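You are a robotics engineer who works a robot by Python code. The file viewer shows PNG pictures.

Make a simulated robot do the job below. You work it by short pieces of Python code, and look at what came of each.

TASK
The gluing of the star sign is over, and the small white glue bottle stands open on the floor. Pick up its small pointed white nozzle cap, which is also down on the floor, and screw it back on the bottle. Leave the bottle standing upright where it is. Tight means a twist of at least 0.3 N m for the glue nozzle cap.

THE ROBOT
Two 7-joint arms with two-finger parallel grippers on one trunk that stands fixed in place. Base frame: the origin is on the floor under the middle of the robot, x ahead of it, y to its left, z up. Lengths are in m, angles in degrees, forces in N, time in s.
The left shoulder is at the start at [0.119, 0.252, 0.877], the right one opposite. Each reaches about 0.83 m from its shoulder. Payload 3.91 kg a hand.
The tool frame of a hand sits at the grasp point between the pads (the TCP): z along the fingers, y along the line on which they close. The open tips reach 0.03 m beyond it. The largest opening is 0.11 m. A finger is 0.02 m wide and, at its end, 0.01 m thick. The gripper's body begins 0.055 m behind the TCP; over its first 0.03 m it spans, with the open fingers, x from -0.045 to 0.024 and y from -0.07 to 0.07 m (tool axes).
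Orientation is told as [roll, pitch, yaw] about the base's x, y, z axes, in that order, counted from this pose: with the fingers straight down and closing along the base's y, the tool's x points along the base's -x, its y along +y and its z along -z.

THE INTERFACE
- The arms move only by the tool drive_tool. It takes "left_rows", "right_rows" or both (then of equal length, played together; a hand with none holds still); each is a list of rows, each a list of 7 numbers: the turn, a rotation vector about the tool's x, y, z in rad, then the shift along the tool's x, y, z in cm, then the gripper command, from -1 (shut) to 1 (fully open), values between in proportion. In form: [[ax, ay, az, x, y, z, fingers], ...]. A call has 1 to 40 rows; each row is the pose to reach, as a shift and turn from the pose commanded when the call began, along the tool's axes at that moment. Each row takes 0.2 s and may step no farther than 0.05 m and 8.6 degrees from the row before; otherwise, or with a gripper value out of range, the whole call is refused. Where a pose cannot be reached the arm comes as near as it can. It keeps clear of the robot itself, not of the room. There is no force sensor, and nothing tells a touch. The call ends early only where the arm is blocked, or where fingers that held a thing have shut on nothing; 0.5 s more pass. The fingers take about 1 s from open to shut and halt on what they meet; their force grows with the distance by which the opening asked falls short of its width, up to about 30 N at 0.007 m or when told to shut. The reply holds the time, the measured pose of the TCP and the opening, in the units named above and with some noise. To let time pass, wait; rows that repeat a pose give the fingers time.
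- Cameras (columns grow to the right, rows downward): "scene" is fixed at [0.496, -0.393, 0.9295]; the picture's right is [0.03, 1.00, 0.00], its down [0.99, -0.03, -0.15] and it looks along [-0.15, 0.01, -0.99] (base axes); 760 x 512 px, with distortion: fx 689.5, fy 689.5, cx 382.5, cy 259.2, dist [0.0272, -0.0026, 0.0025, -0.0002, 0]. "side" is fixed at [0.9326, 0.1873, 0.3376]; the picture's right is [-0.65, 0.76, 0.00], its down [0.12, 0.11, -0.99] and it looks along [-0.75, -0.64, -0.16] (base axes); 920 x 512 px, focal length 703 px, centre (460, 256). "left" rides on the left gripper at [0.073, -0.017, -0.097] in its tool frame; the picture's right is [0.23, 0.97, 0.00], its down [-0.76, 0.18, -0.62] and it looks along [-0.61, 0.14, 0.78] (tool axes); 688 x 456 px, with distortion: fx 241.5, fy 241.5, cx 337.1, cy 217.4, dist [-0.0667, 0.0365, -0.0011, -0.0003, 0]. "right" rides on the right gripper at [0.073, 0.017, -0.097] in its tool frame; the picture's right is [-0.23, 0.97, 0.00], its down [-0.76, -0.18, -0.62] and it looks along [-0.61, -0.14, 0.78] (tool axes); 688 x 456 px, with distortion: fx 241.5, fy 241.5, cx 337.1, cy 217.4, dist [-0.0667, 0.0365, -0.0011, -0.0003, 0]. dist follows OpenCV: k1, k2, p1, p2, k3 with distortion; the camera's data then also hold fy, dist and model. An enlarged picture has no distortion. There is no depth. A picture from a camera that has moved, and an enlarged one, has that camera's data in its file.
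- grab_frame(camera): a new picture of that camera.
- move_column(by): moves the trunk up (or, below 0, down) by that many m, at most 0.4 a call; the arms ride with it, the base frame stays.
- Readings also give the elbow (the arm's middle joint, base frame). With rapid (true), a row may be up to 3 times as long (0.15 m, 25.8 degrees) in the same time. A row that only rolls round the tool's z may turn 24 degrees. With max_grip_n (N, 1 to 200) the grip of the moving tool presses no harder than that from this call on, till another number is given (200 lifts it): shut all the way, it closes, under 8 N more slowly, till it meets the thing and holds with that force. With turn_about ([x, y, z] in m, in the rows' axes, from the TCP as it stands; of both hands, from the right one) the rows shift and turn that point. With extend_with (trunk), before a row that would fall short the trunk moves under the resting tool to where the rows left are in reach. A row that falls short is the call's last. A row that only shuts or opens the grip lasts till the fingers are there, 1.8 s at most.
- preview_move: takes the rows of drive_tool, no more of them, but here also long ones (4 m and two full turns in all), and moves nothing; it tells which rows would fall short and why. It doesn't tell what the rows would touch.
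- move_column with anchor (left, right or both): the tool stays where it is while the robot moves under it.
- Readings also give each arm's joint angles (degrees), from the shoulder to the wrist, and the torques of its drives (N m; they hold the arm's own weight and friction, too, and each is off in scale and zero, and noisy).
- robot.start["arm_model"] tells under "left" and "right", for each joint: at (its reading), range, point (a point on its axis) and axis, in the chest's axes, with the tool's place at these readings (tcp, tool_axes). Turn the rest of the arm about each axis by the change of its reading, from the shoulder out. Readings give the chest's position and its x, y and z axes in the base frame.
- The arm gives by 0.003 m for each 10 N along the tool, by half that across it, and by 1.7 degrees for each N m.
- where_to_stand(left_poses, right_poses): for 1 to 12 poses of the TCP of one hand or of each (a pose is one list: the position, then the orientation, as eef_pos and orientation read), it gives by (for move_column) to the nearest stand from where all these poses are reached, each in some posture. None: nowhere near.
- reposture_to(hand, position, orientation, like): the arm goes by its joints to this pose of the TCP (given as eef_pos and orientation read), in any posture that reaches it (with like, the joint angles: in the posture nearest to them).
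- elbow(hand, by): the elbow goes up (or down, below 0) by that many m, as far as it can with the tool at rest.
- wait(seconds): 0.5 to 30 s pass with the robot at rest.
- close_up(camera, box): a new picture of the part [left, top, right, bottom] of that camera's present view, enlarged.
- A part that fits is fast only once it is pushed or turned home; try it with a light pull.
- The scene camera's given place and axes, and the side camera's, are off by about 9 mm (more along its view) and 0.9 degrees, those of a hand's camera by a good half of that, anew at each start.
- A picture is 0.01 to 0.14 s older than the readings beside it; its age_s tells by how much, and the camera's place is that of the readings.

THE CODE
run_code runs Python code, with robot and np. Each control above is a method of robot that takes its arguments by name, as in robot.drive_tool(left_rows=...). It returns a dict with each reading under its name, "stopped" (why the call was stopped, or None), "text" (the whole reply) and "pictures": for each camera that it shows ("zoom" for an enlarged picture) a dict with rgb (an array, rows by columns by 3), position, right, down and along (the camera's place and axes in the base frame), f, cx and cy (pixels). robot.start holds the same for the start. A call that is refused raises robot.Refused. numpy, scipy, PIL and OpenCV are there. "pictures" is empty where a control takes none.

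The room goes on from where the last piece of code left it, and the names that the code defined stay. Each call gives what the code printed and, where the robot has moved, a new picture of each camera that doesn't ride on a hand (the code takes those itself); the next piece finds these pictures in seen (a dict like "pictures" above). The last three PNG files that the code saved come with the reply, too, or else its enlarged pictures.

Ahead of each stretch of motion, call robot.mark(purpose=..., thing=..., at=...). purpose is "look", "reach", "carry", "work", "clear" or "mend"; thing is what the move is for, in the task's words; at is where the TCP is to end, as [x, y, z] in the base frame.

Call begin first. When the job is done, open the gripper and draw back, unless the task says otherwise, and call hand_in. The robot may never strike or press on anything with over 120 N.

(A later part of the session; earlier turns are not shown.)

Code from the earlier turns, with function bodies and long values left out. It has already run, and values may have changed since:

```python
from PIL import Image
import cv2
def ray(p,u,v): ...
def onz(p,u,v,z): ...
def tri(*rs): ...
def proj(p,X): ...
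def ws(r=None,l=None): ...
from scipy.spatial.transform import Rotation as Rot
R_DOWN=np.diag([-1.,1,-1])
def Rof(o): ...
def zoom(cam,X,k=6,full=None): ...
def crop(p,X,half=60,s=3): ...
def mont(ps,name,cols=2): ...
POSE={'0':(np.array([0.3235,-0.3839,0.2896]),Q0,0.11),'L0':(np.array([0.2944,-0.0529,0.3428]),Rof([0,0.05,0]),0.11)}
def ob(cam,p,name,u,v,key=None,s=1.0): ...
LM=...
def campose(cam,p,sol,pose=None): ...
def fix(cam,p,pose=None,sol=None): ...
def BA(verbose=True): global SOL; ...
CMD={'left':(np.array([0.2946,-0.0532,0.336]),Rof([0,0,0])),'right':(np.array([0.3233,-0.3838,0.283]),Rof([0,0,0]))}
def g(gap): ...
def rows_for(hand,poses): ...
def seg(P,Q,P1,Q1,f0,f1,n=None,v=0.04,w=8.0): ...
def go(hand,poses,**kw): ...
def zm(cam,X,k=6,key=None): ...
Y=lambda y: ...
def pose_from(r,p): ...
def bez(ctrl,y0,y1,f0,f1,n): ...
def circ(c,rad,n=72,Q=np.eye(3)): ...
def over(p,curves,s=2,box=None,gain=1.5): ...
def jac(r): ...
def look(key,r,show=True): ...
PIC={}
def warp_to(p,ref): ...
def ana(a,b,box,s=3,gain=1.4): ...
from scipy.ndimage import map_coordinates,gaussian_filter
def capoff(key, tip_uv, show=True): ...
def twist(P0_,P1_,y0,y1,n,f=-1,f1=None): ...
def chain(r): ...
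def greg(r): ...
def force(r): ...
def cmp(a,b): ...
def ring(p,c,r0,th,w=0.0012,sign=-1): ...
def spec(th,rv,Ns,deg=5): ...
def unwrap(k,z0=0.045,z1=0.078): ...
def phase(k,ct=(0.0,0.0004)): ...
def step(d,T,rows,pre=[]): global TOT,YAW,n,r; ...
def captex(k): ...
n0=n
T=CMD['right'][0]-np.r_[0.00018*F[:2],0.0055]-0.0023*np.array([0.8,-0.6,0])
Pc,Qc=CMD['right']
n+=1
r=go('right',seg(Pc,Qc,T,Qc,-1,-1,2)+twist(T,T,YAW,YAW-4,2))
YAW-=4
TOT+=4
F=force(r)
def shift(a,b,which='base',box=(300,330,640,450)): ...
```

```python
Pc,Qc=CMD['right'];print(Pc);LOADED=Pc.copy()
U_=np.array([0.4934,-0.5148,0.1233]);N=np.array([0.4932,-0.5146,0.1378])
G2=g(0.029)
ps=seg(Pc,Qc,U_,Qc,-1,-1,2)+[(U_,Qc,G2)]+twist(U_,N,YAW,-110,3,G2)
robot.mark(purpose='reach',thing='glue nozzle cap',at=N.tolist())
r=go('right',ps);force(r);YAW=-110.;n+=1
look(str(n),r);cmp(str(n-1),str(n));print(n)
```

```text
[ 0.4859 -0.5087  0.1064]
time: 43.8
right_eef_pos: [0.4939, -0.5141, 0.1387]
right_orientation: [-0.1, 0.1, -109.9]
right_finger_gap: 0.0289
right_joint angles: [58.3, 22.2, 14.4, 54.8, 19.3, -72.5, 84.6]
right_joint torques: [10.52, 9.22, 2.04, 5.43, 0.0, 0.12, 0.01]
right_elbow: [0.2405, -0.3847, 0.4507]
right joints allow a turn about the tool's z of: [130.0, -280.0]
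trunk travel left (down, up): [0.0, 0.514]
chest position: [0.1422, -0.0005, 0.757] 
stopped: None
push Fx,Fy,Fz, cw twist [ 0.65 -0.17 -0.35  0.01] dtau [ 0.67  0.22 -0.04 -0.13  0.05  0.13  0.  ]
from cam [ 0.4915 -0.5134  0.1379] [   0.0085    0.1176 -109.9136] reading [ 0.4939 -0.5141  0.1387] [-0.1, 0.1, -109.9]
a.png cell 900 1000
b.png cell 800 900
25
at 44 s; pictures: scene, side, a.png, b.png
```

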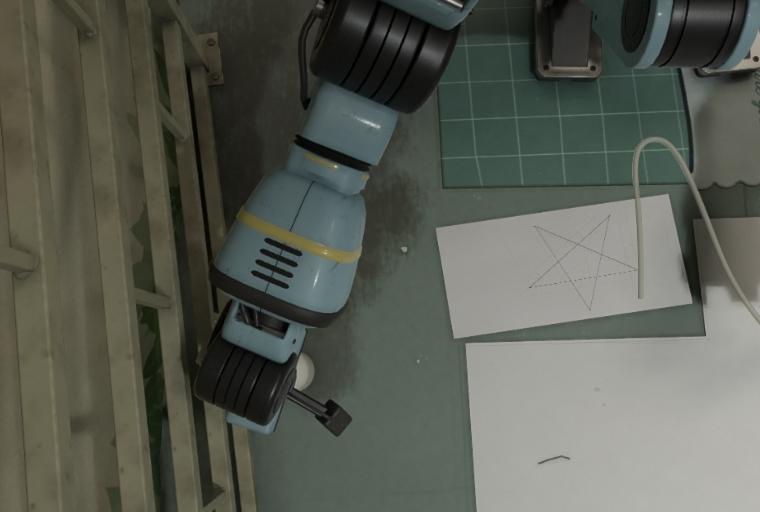

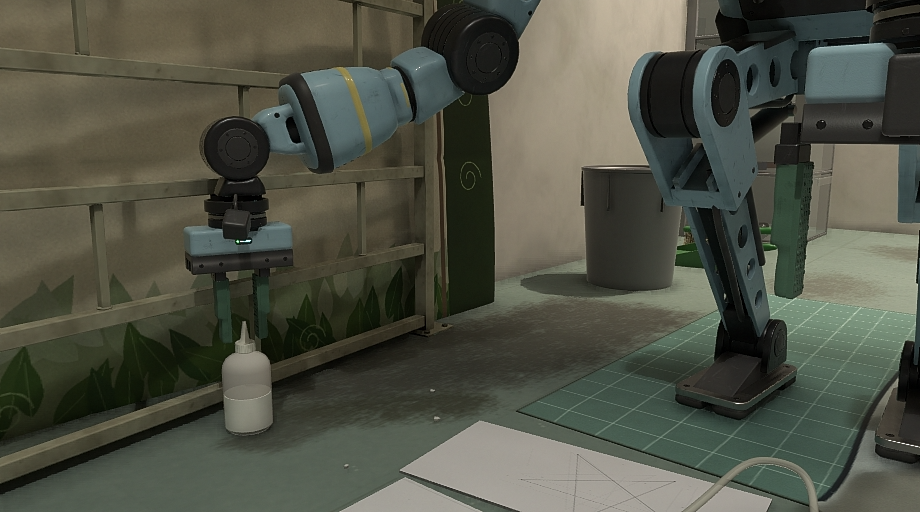

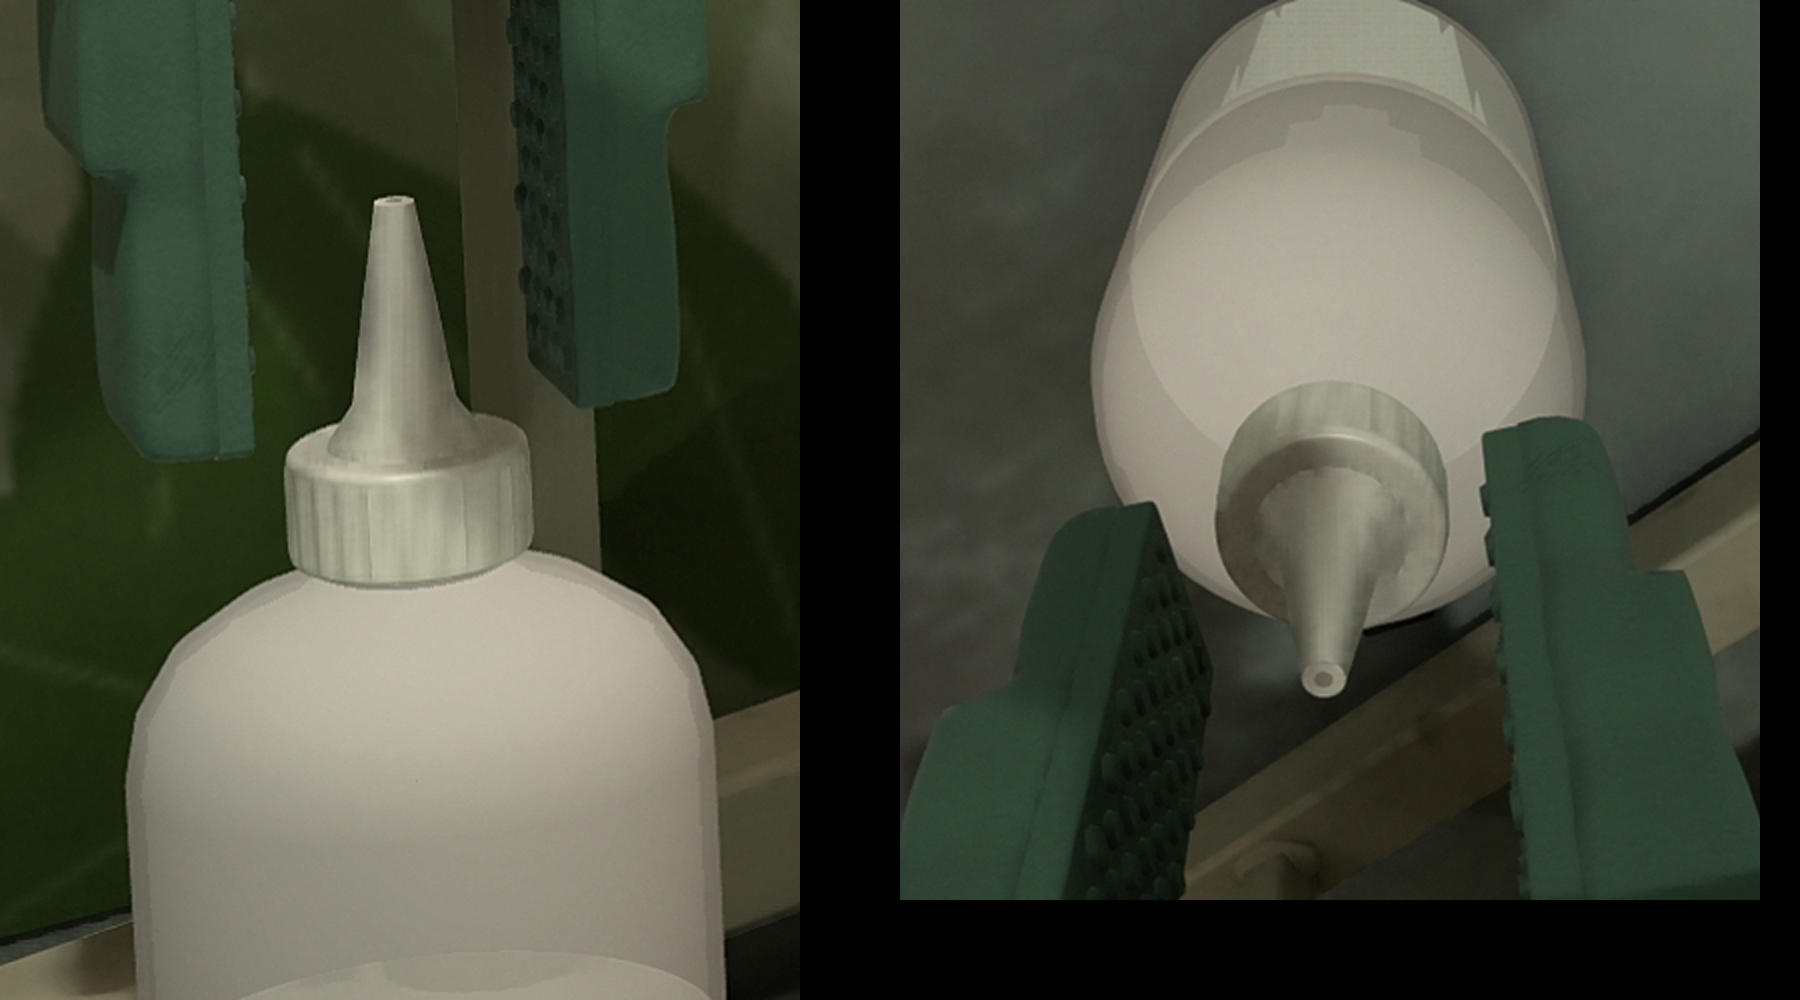

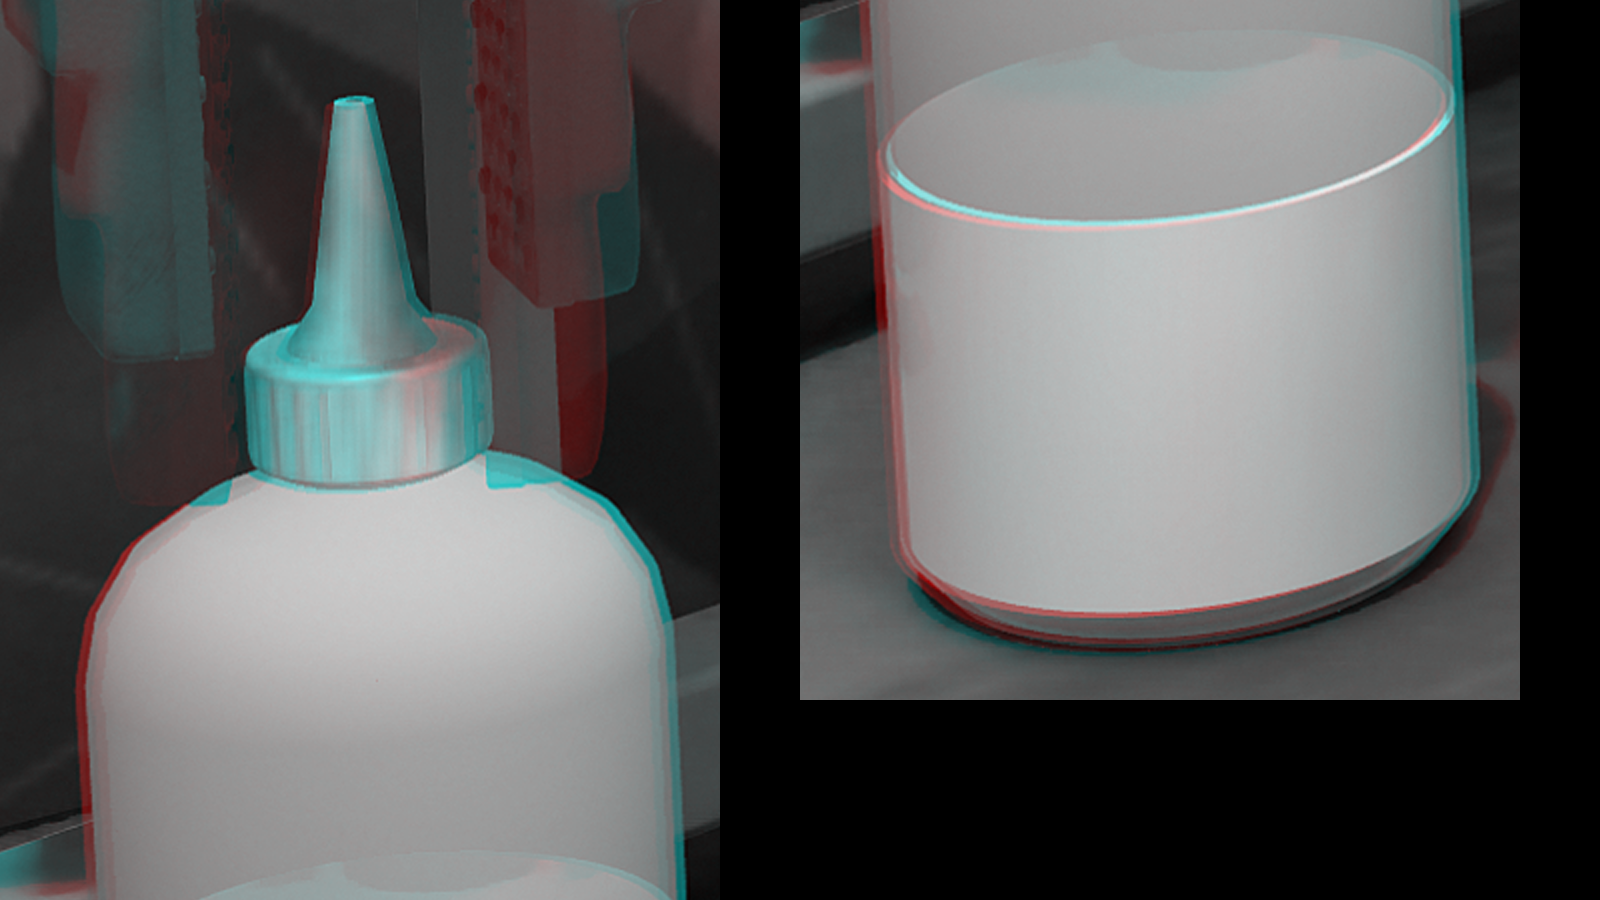

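```python
k='25';POSE[k]=PIC[k]['pose'];LM['tip25']=[0.493,-0.514,0.13]
ob('right',PIC[k]['hand'],'tip25',342,340,k);ob('side',PIC[k]['top'],'tip25',457,100)
for nm,u,v in [('F++',387,228),('F+-',550,203),('F--',524,178.5)]: ob('side',PIC[k]['top'],nm,u,v,k,1.5)
BA(False);P,Q,_=SOL['pose'][k];t=SOL['lm']['tip25'];print(P,t,Q.T@(t-P))
cur=[circ(t-[0,0,0.0348],0.0112,36),circ(t-[0,0,0.0238],0.0073,36),circ(t*[1,1,0]+[0,0,0.073],0.0278,72)]
mont([over(fix('side',PIC[k]['top']),cur,4,[360,130,580,330],1.2),over(fix('right',PIC[k]['hand'],SOL['pose'][k]),cur,4,[230,160,460,360],1.4)],'a.png')
```

```text
[ 0.4932 -0.5141  0.1386] [ 0.4926 -0.5133  0.1295] [ 0.0005 -0.0009  0.0091]
a.png cell 1000 800
at 44 s; pictures: a.png
```

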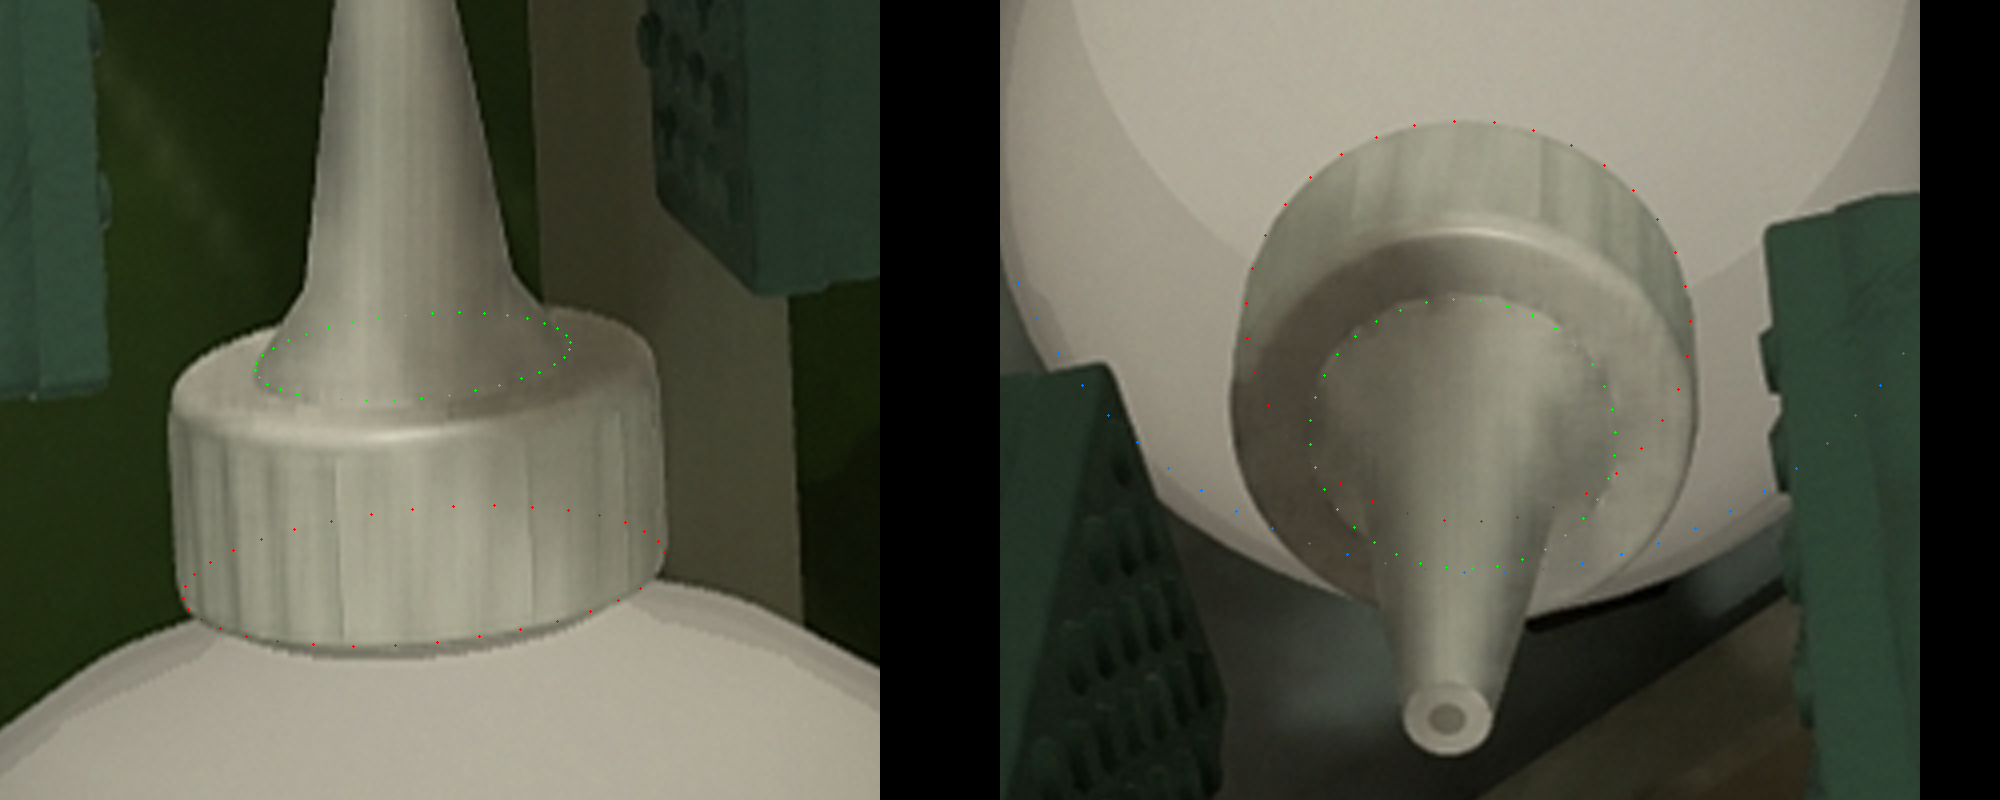

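```python
Pc,Qc=CMD['right']
N=np.array([0.4926,-0.5139,0.1358])
def loaded(Fz,yaw,dl=np.zeros(2)):
    tilt=Rot.from_rotvec(np.radians([0.45,0.6,0])*Fz/30).as_matrix()
    c=np.array([N[0],N[1],0.1354-0.03])+Fz*np.array([-0.000195,0.000165,-0.00051])+np.r_[dl,0]
    return c+tilt@[0,0,0.03],tilt@Y(yaw),-1
ps=[(N+[0,0,0.001],Qc,g(0.022)),(N,Qc,g(0.018)),(N,Qc,-1)]+[loaded(f,YAW) for f in (8,16,24,30)]
robot.mark(purpose='work',thing='glue nozzle cap',at=[0.4926,-0.5133,0.1354])
r=go('right',ps);F=force(r);n+=1
look(str(n),r);cmp(str(n-1),str(n));print(n)
```

```text
time: 45.7
right_eef_pos: [0.4923, -0.5127, 0.1382]
right_orientation: [0.2, 0.0, -110.0]
right_finger_gap: 0.0092
right_joint angles: [58.5, 22.1, 14.4, 54.2, 19.1, -72.0, 84.6]
right_joint torques: [-1.13, 0.1, -0.82, -3.12, -0.03, 0.54, -0.06]
right_elbow: [0.2405, -0.3858, 0.4473]
right joints allow a turn about the tool's z of: [120.0, -280.0]
trunk travel left (down, up): [0.0, 0.514]
chest position: [0.1399, 0.001, 0.757] 
stopped: None
push Fx,Fy,Fz, cw twist [  2.43  -0.94 -36.25  -0.07] dtau [-11.04  -8.91  -2.88  -8.67   0.02   0.55  -0.07]
from cam [ 0.4919 -0.5146  0.1374] [   0.2209   -0.0493 -109.9733] reading [ 0.4923 -0.5127  0.1382] [0.2, 0.0, -110.0]
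a.png cell 900 1000
b.png cell 800 900
26
at 46 s; pictures: scene, side, a.png, b.png
```

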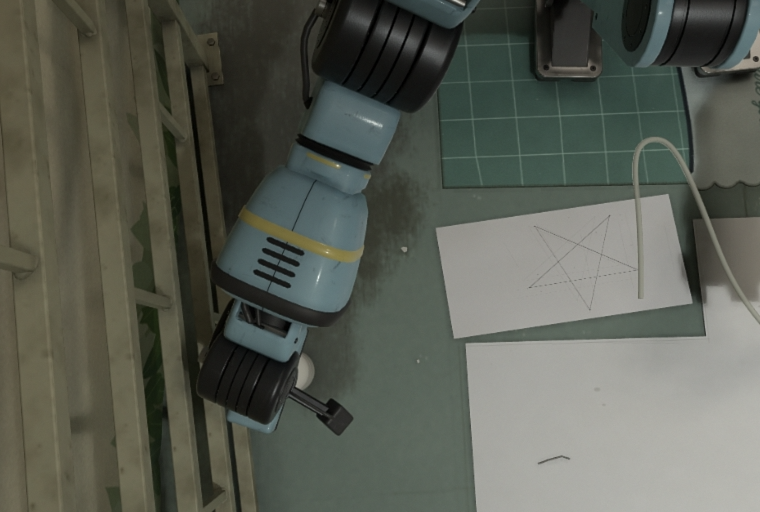

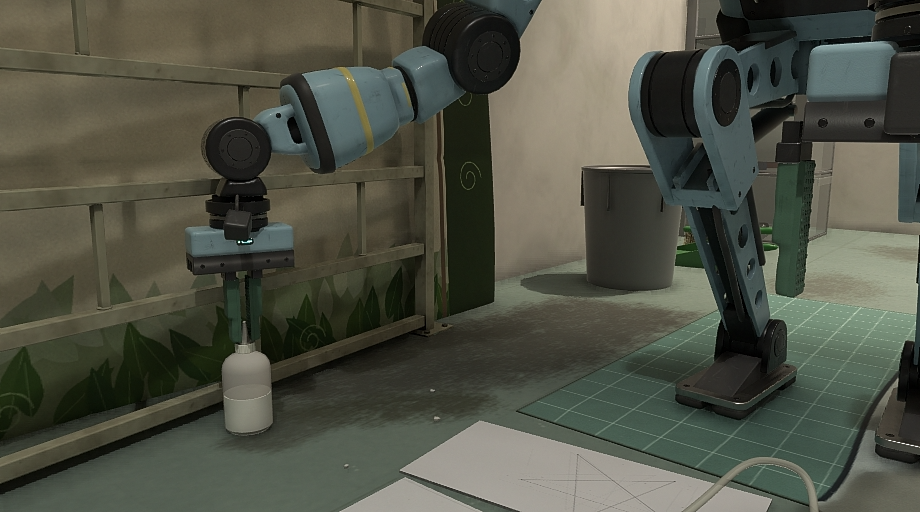

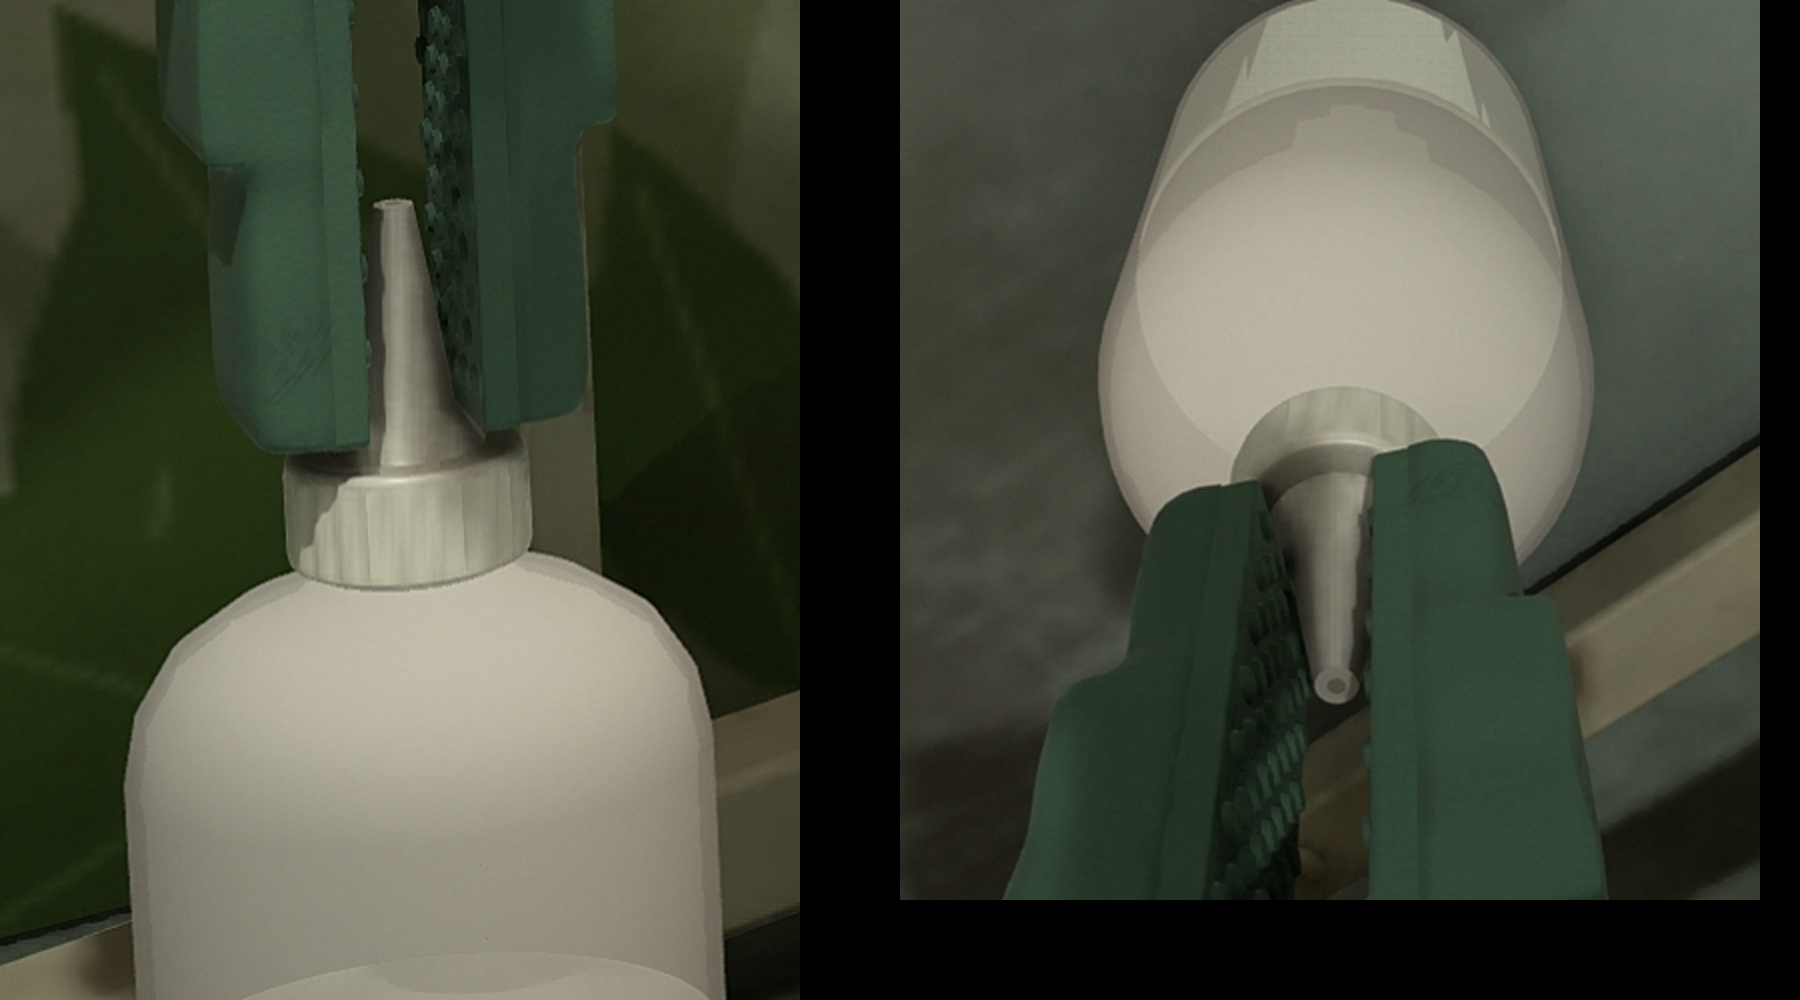

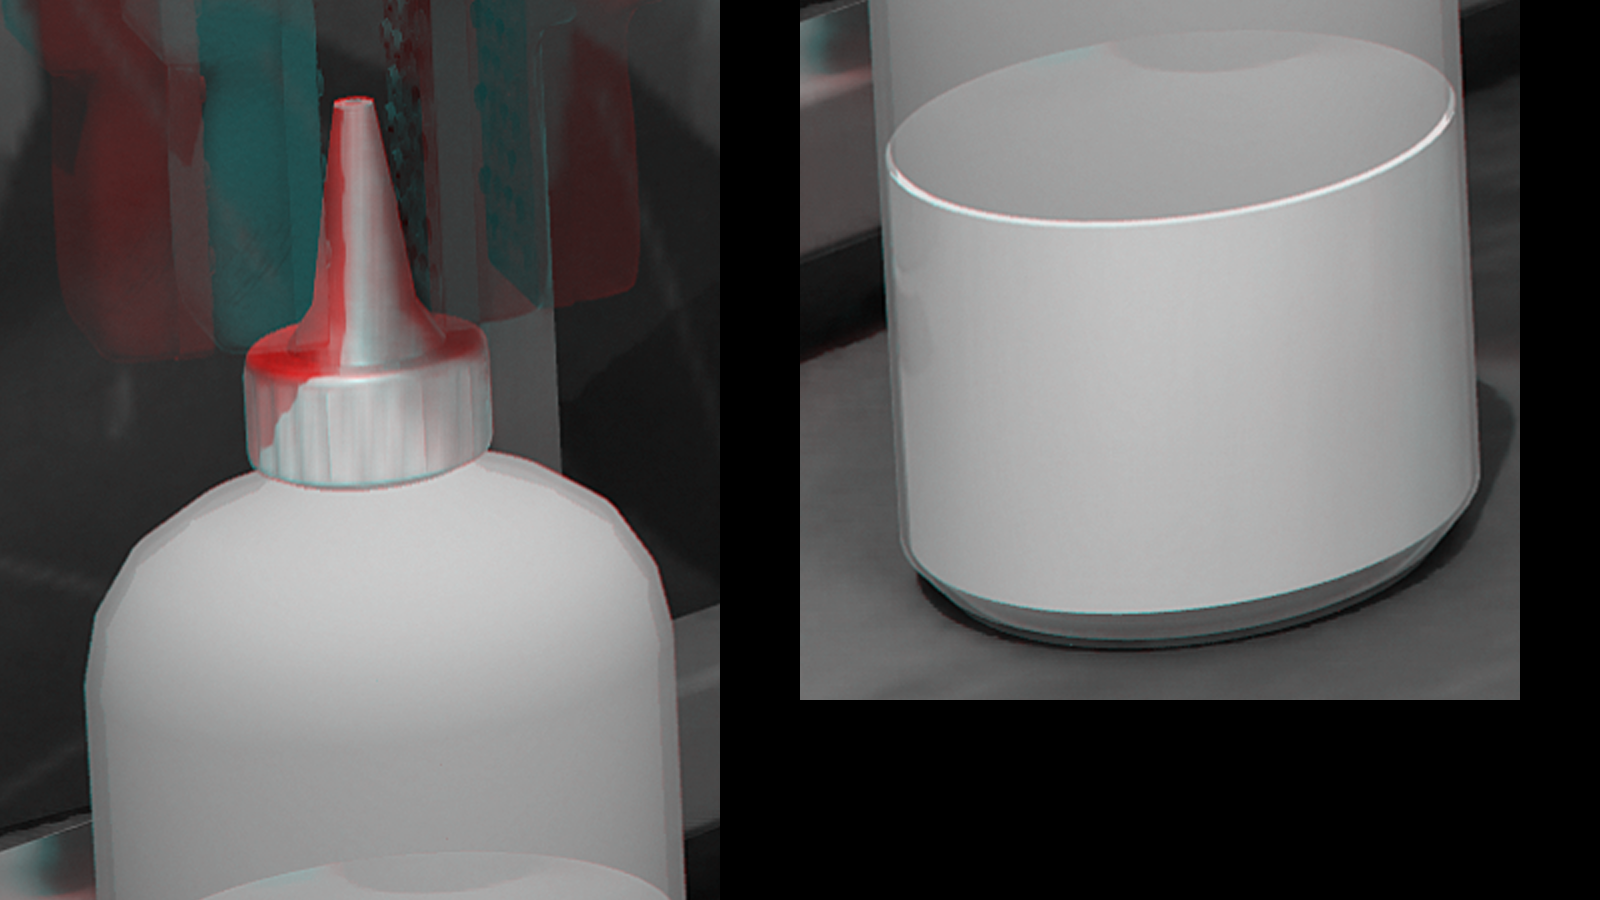

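```python
Pc,Qc=CMD['right']
G3=g(0.0165)
ps=[(Pc,Qc,G3)]+[loaded(f,YAW)[:2]+(G3,) for f in (38,47,55)]+[loaded(55,YAW)]+[loaded(55,YAW-d) for d in (2,4,6)]
robot.mark(purpose='work',thing='glue nozzle cap',at=[0.4926,-0.5133,0.1354])
r=go('right',ps);F=force(r);n+=1;YAW-=6
look(str(n),r);cmp(str(n-1),str(n));print(n)
```

```text
time: 48.3
right_eef_pos: [0.494, -0.5134, 0.1354]
right_orientation: [0.3, -0.2, -115.3]
right_finger_gap: 0.0135
right_joint angles: [59.1, 21.3, 15.5, 53.0, 17.7, -71.2, 89.2]
right_joint torques: [-8.49, -7.74, -2.29, -7.78, 1.02, -0.23, 0.43]
right_elbow: [0.2435, -0.3816, 0.4467]
right joints allow a turn about the tool's z of: [110.0, -280.0]
trunk travel left (down, up): [0.0, 0.514]
chest position: [0.1391, 0.0015, 0.7583] 
stopped: None
push Fx,Fy,Fz, cw twist [  1.09   4.24 -52.43   0.42] dtau [-18.52 -16.62  -4.19 -13.35   1.07  -0.22   0.42]
from cam [ 0.4932 -0.5142  0.1337] [   0.3204   -0.222  -115.2422] reading [ 0.494  -0.5134  0.1354] [0.3, -0.2, -115.3]
a.png cell 900 1000
b.png cell 800 900
27
at 48 s; pictures: scene, side, a.png, b.png
```

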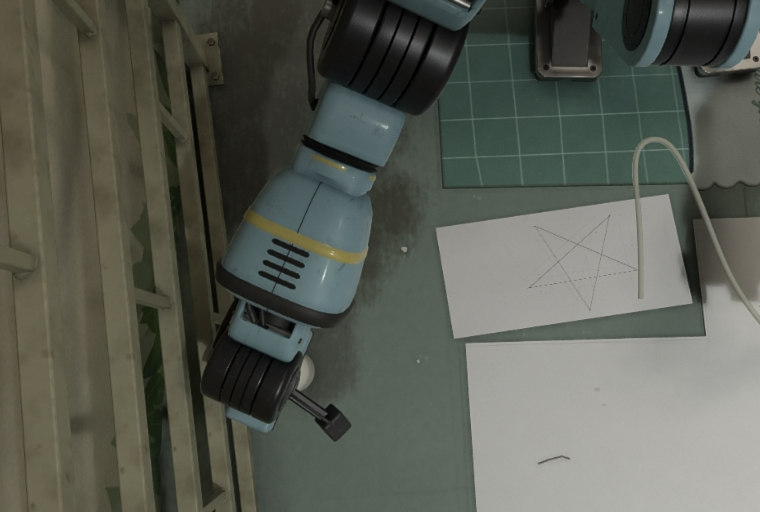

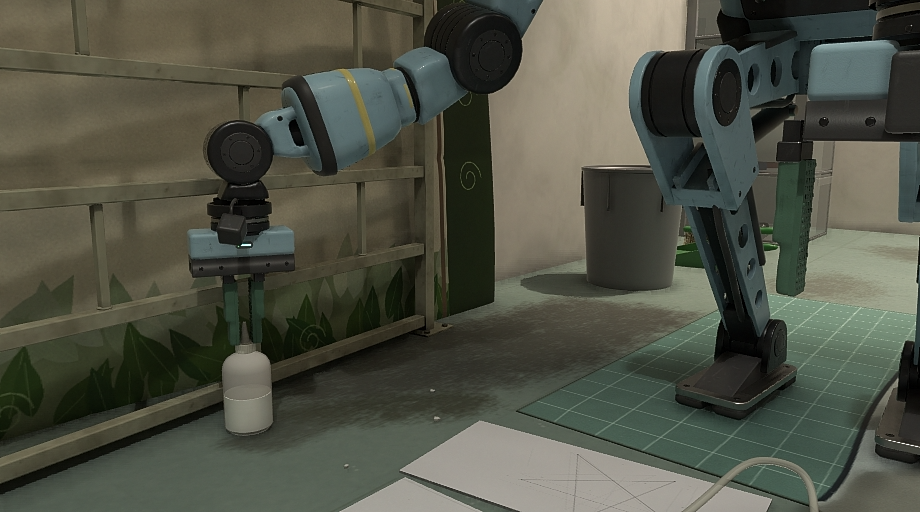

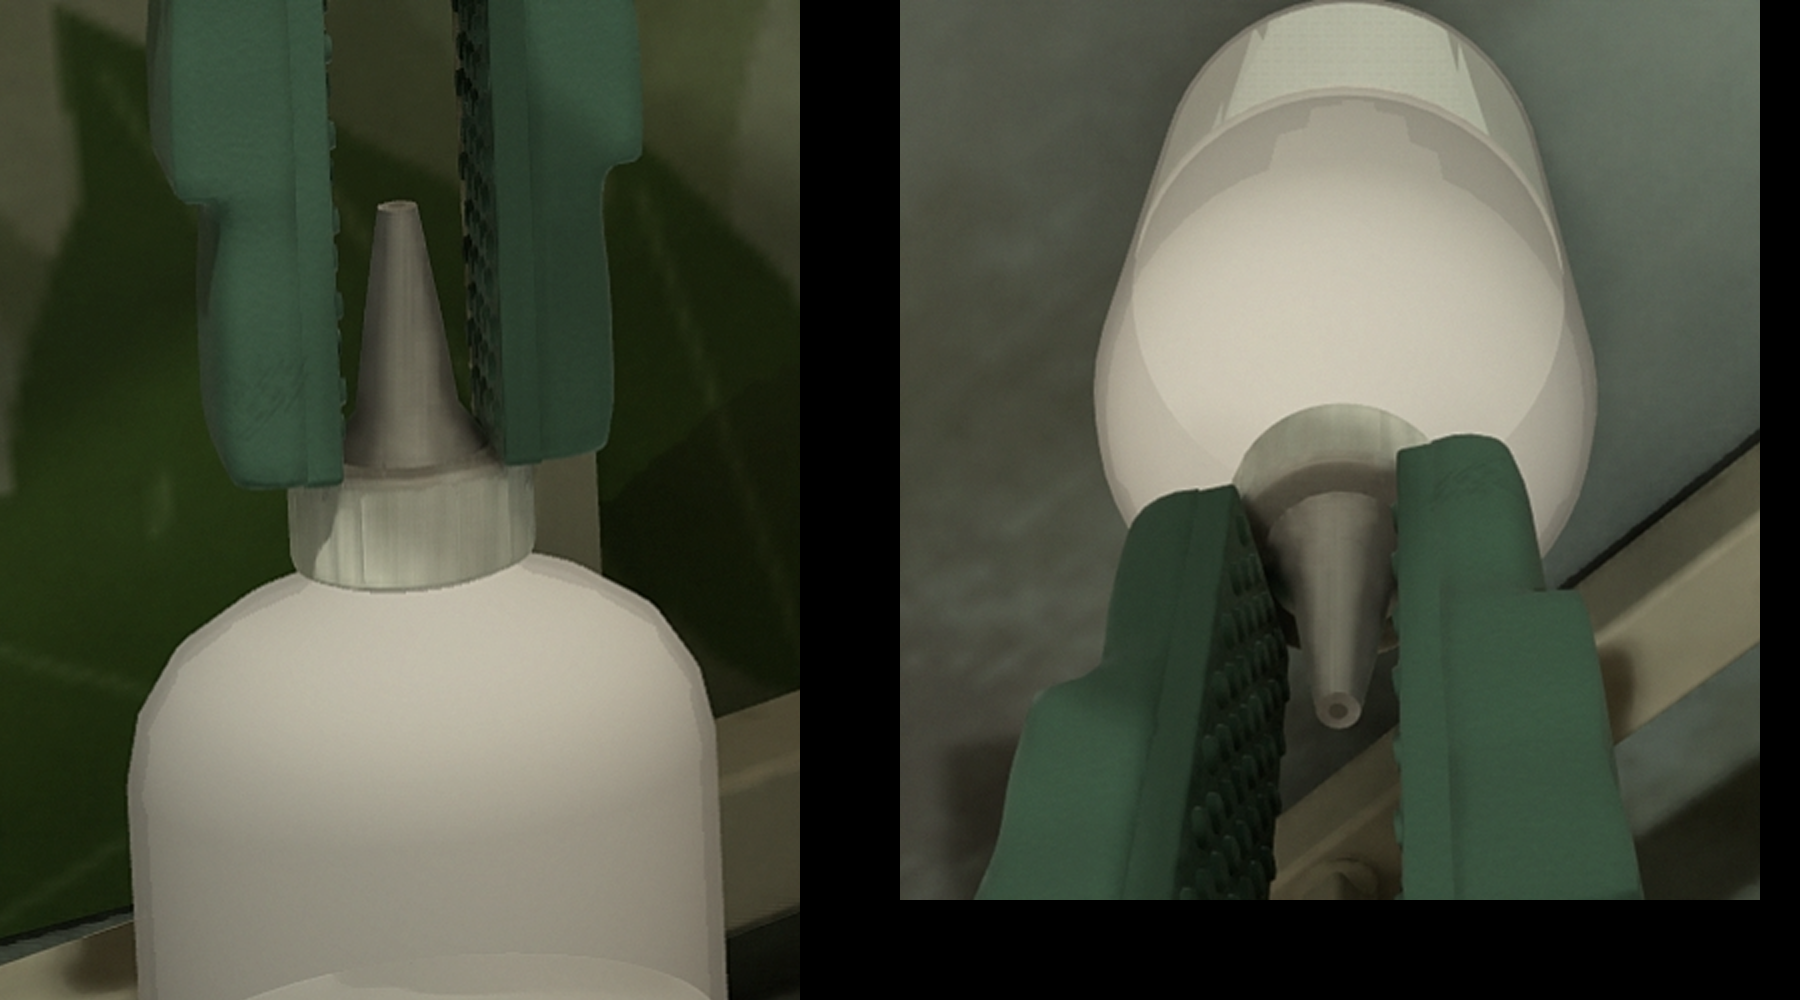

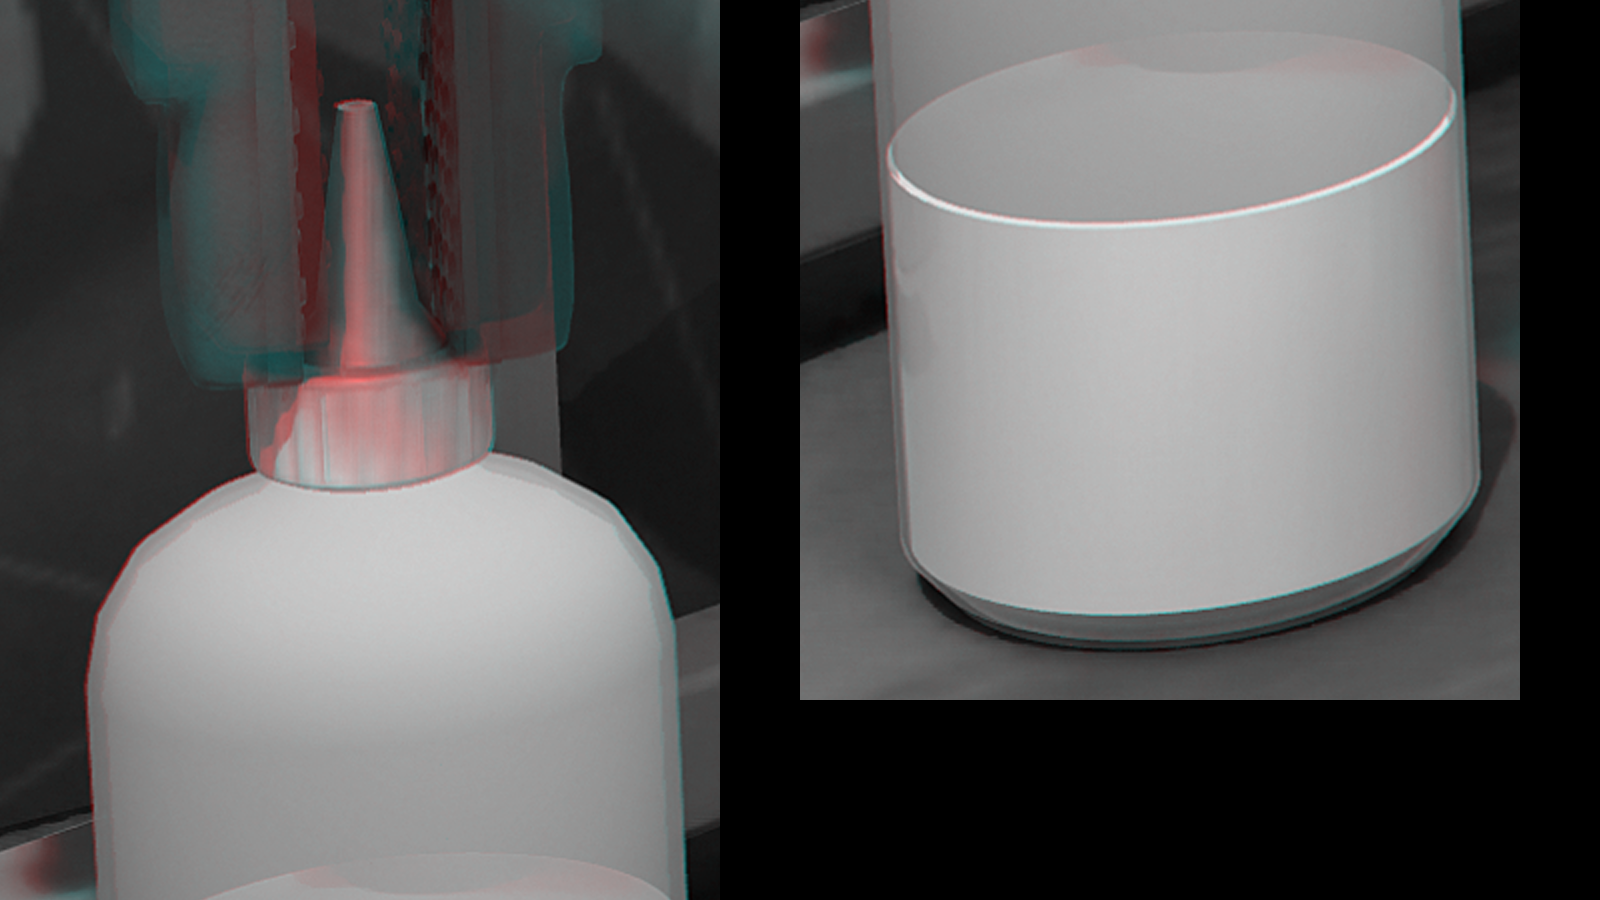

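```python
dl=-0.00018*F[:2]
ps=[loaded(56,YAW-d,dl) for d in (1.5,3)]
robot.mark(purpose='work',thing='glue nozzle cap',at=[0.4926,-0.5133,0.1354])
r=go('right',ps);F=force(r);n+=1;YAW-=3
look(str(n),r);cmp(str(n-1),str(n));print(n,YAW,shift('27','28'),shift('26','27'))
PIC['26']['z']=0.138;PIC['27']['z']=PIC['28']['z']=0.135
Image.fromarray(np.vstack([unwrap(k) for k in ('26','27','28')]+[cv2.resize(cv2.cvtColor(over(PIC[k]['top'],[],1,[400,250,530,290],1.8)['rgb'],cv2.COLOR_RGB2GRAY),(1000,120),interpolation=cv2.INTER_CUBIC) for k in ('26','27','28')])).save('c.png')
```

```text
time: 48.9
right_eef_pos: [0.494, -0.5135, 0.1354]
right_orientation: [0.4, -0.2, -118.1]
right_finger_gap: 0.0135
right_joint angles: [59.1, 21.0, 16.2, 53.0, 17.2, -71.2, 91.6]
right_joint torques: [-9.43, -7.37, -1.68, -8.44, 0.41, -0.05, 0.46]
right_elbow: [0.2435, -0.3775, 0.4453]
right joints allow a turn about the tool's z of: [110.0, -280.0]
trunk travel left (down, up): [0.0, 0.514]
chest position: [0.139, 0.0016, 0.7583] 
stopped: None
push Fx,Fy,Fz, cw twist [  0.81   1.53 -55.23   0.45] dtau [-19.45 -16.22  -3.53 -14.03   0.46  -0.05   0.45]
from cam [ 0.4927 -0.5125  0.1332] [   0.3458   -0.2492 -118.1372] reading [ 0.494  -0.5135  0.1354] [0.4, -0.2, -118.1]
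a.png cell 900 1000
b.png cell 800 900
28 -119.0 [-0.0333 -0.0701] [0.6177 0.6315]
26 cam az 54.9 c [ 0.0001 -0.0001] edges [(0.4, 0.29), (38.6, 0.67), (45.9, 0.63), (61.0, 0.6), (68.6, 0.66), (75.6, 0.19)]
27 cam az 49.8 c [ 0.0002 -0.0002] edges [(30.6, 0.65), (37.7, 0.64), (45.3, 0.47), (52.7, 0.3), (60.2, 0.61), (67.5, 0.68)]
28 cam az 47.0 c [ 0.0003 -0.0003] edges [(30.0, 0.7), (37.3, 0.66), (44.7, 0.34), (52.2, 0.5), (59.8, 0.67), (66.8, 0.65)]
at 49 s; pictures: scene, side, a.png, b.png, c.png
```

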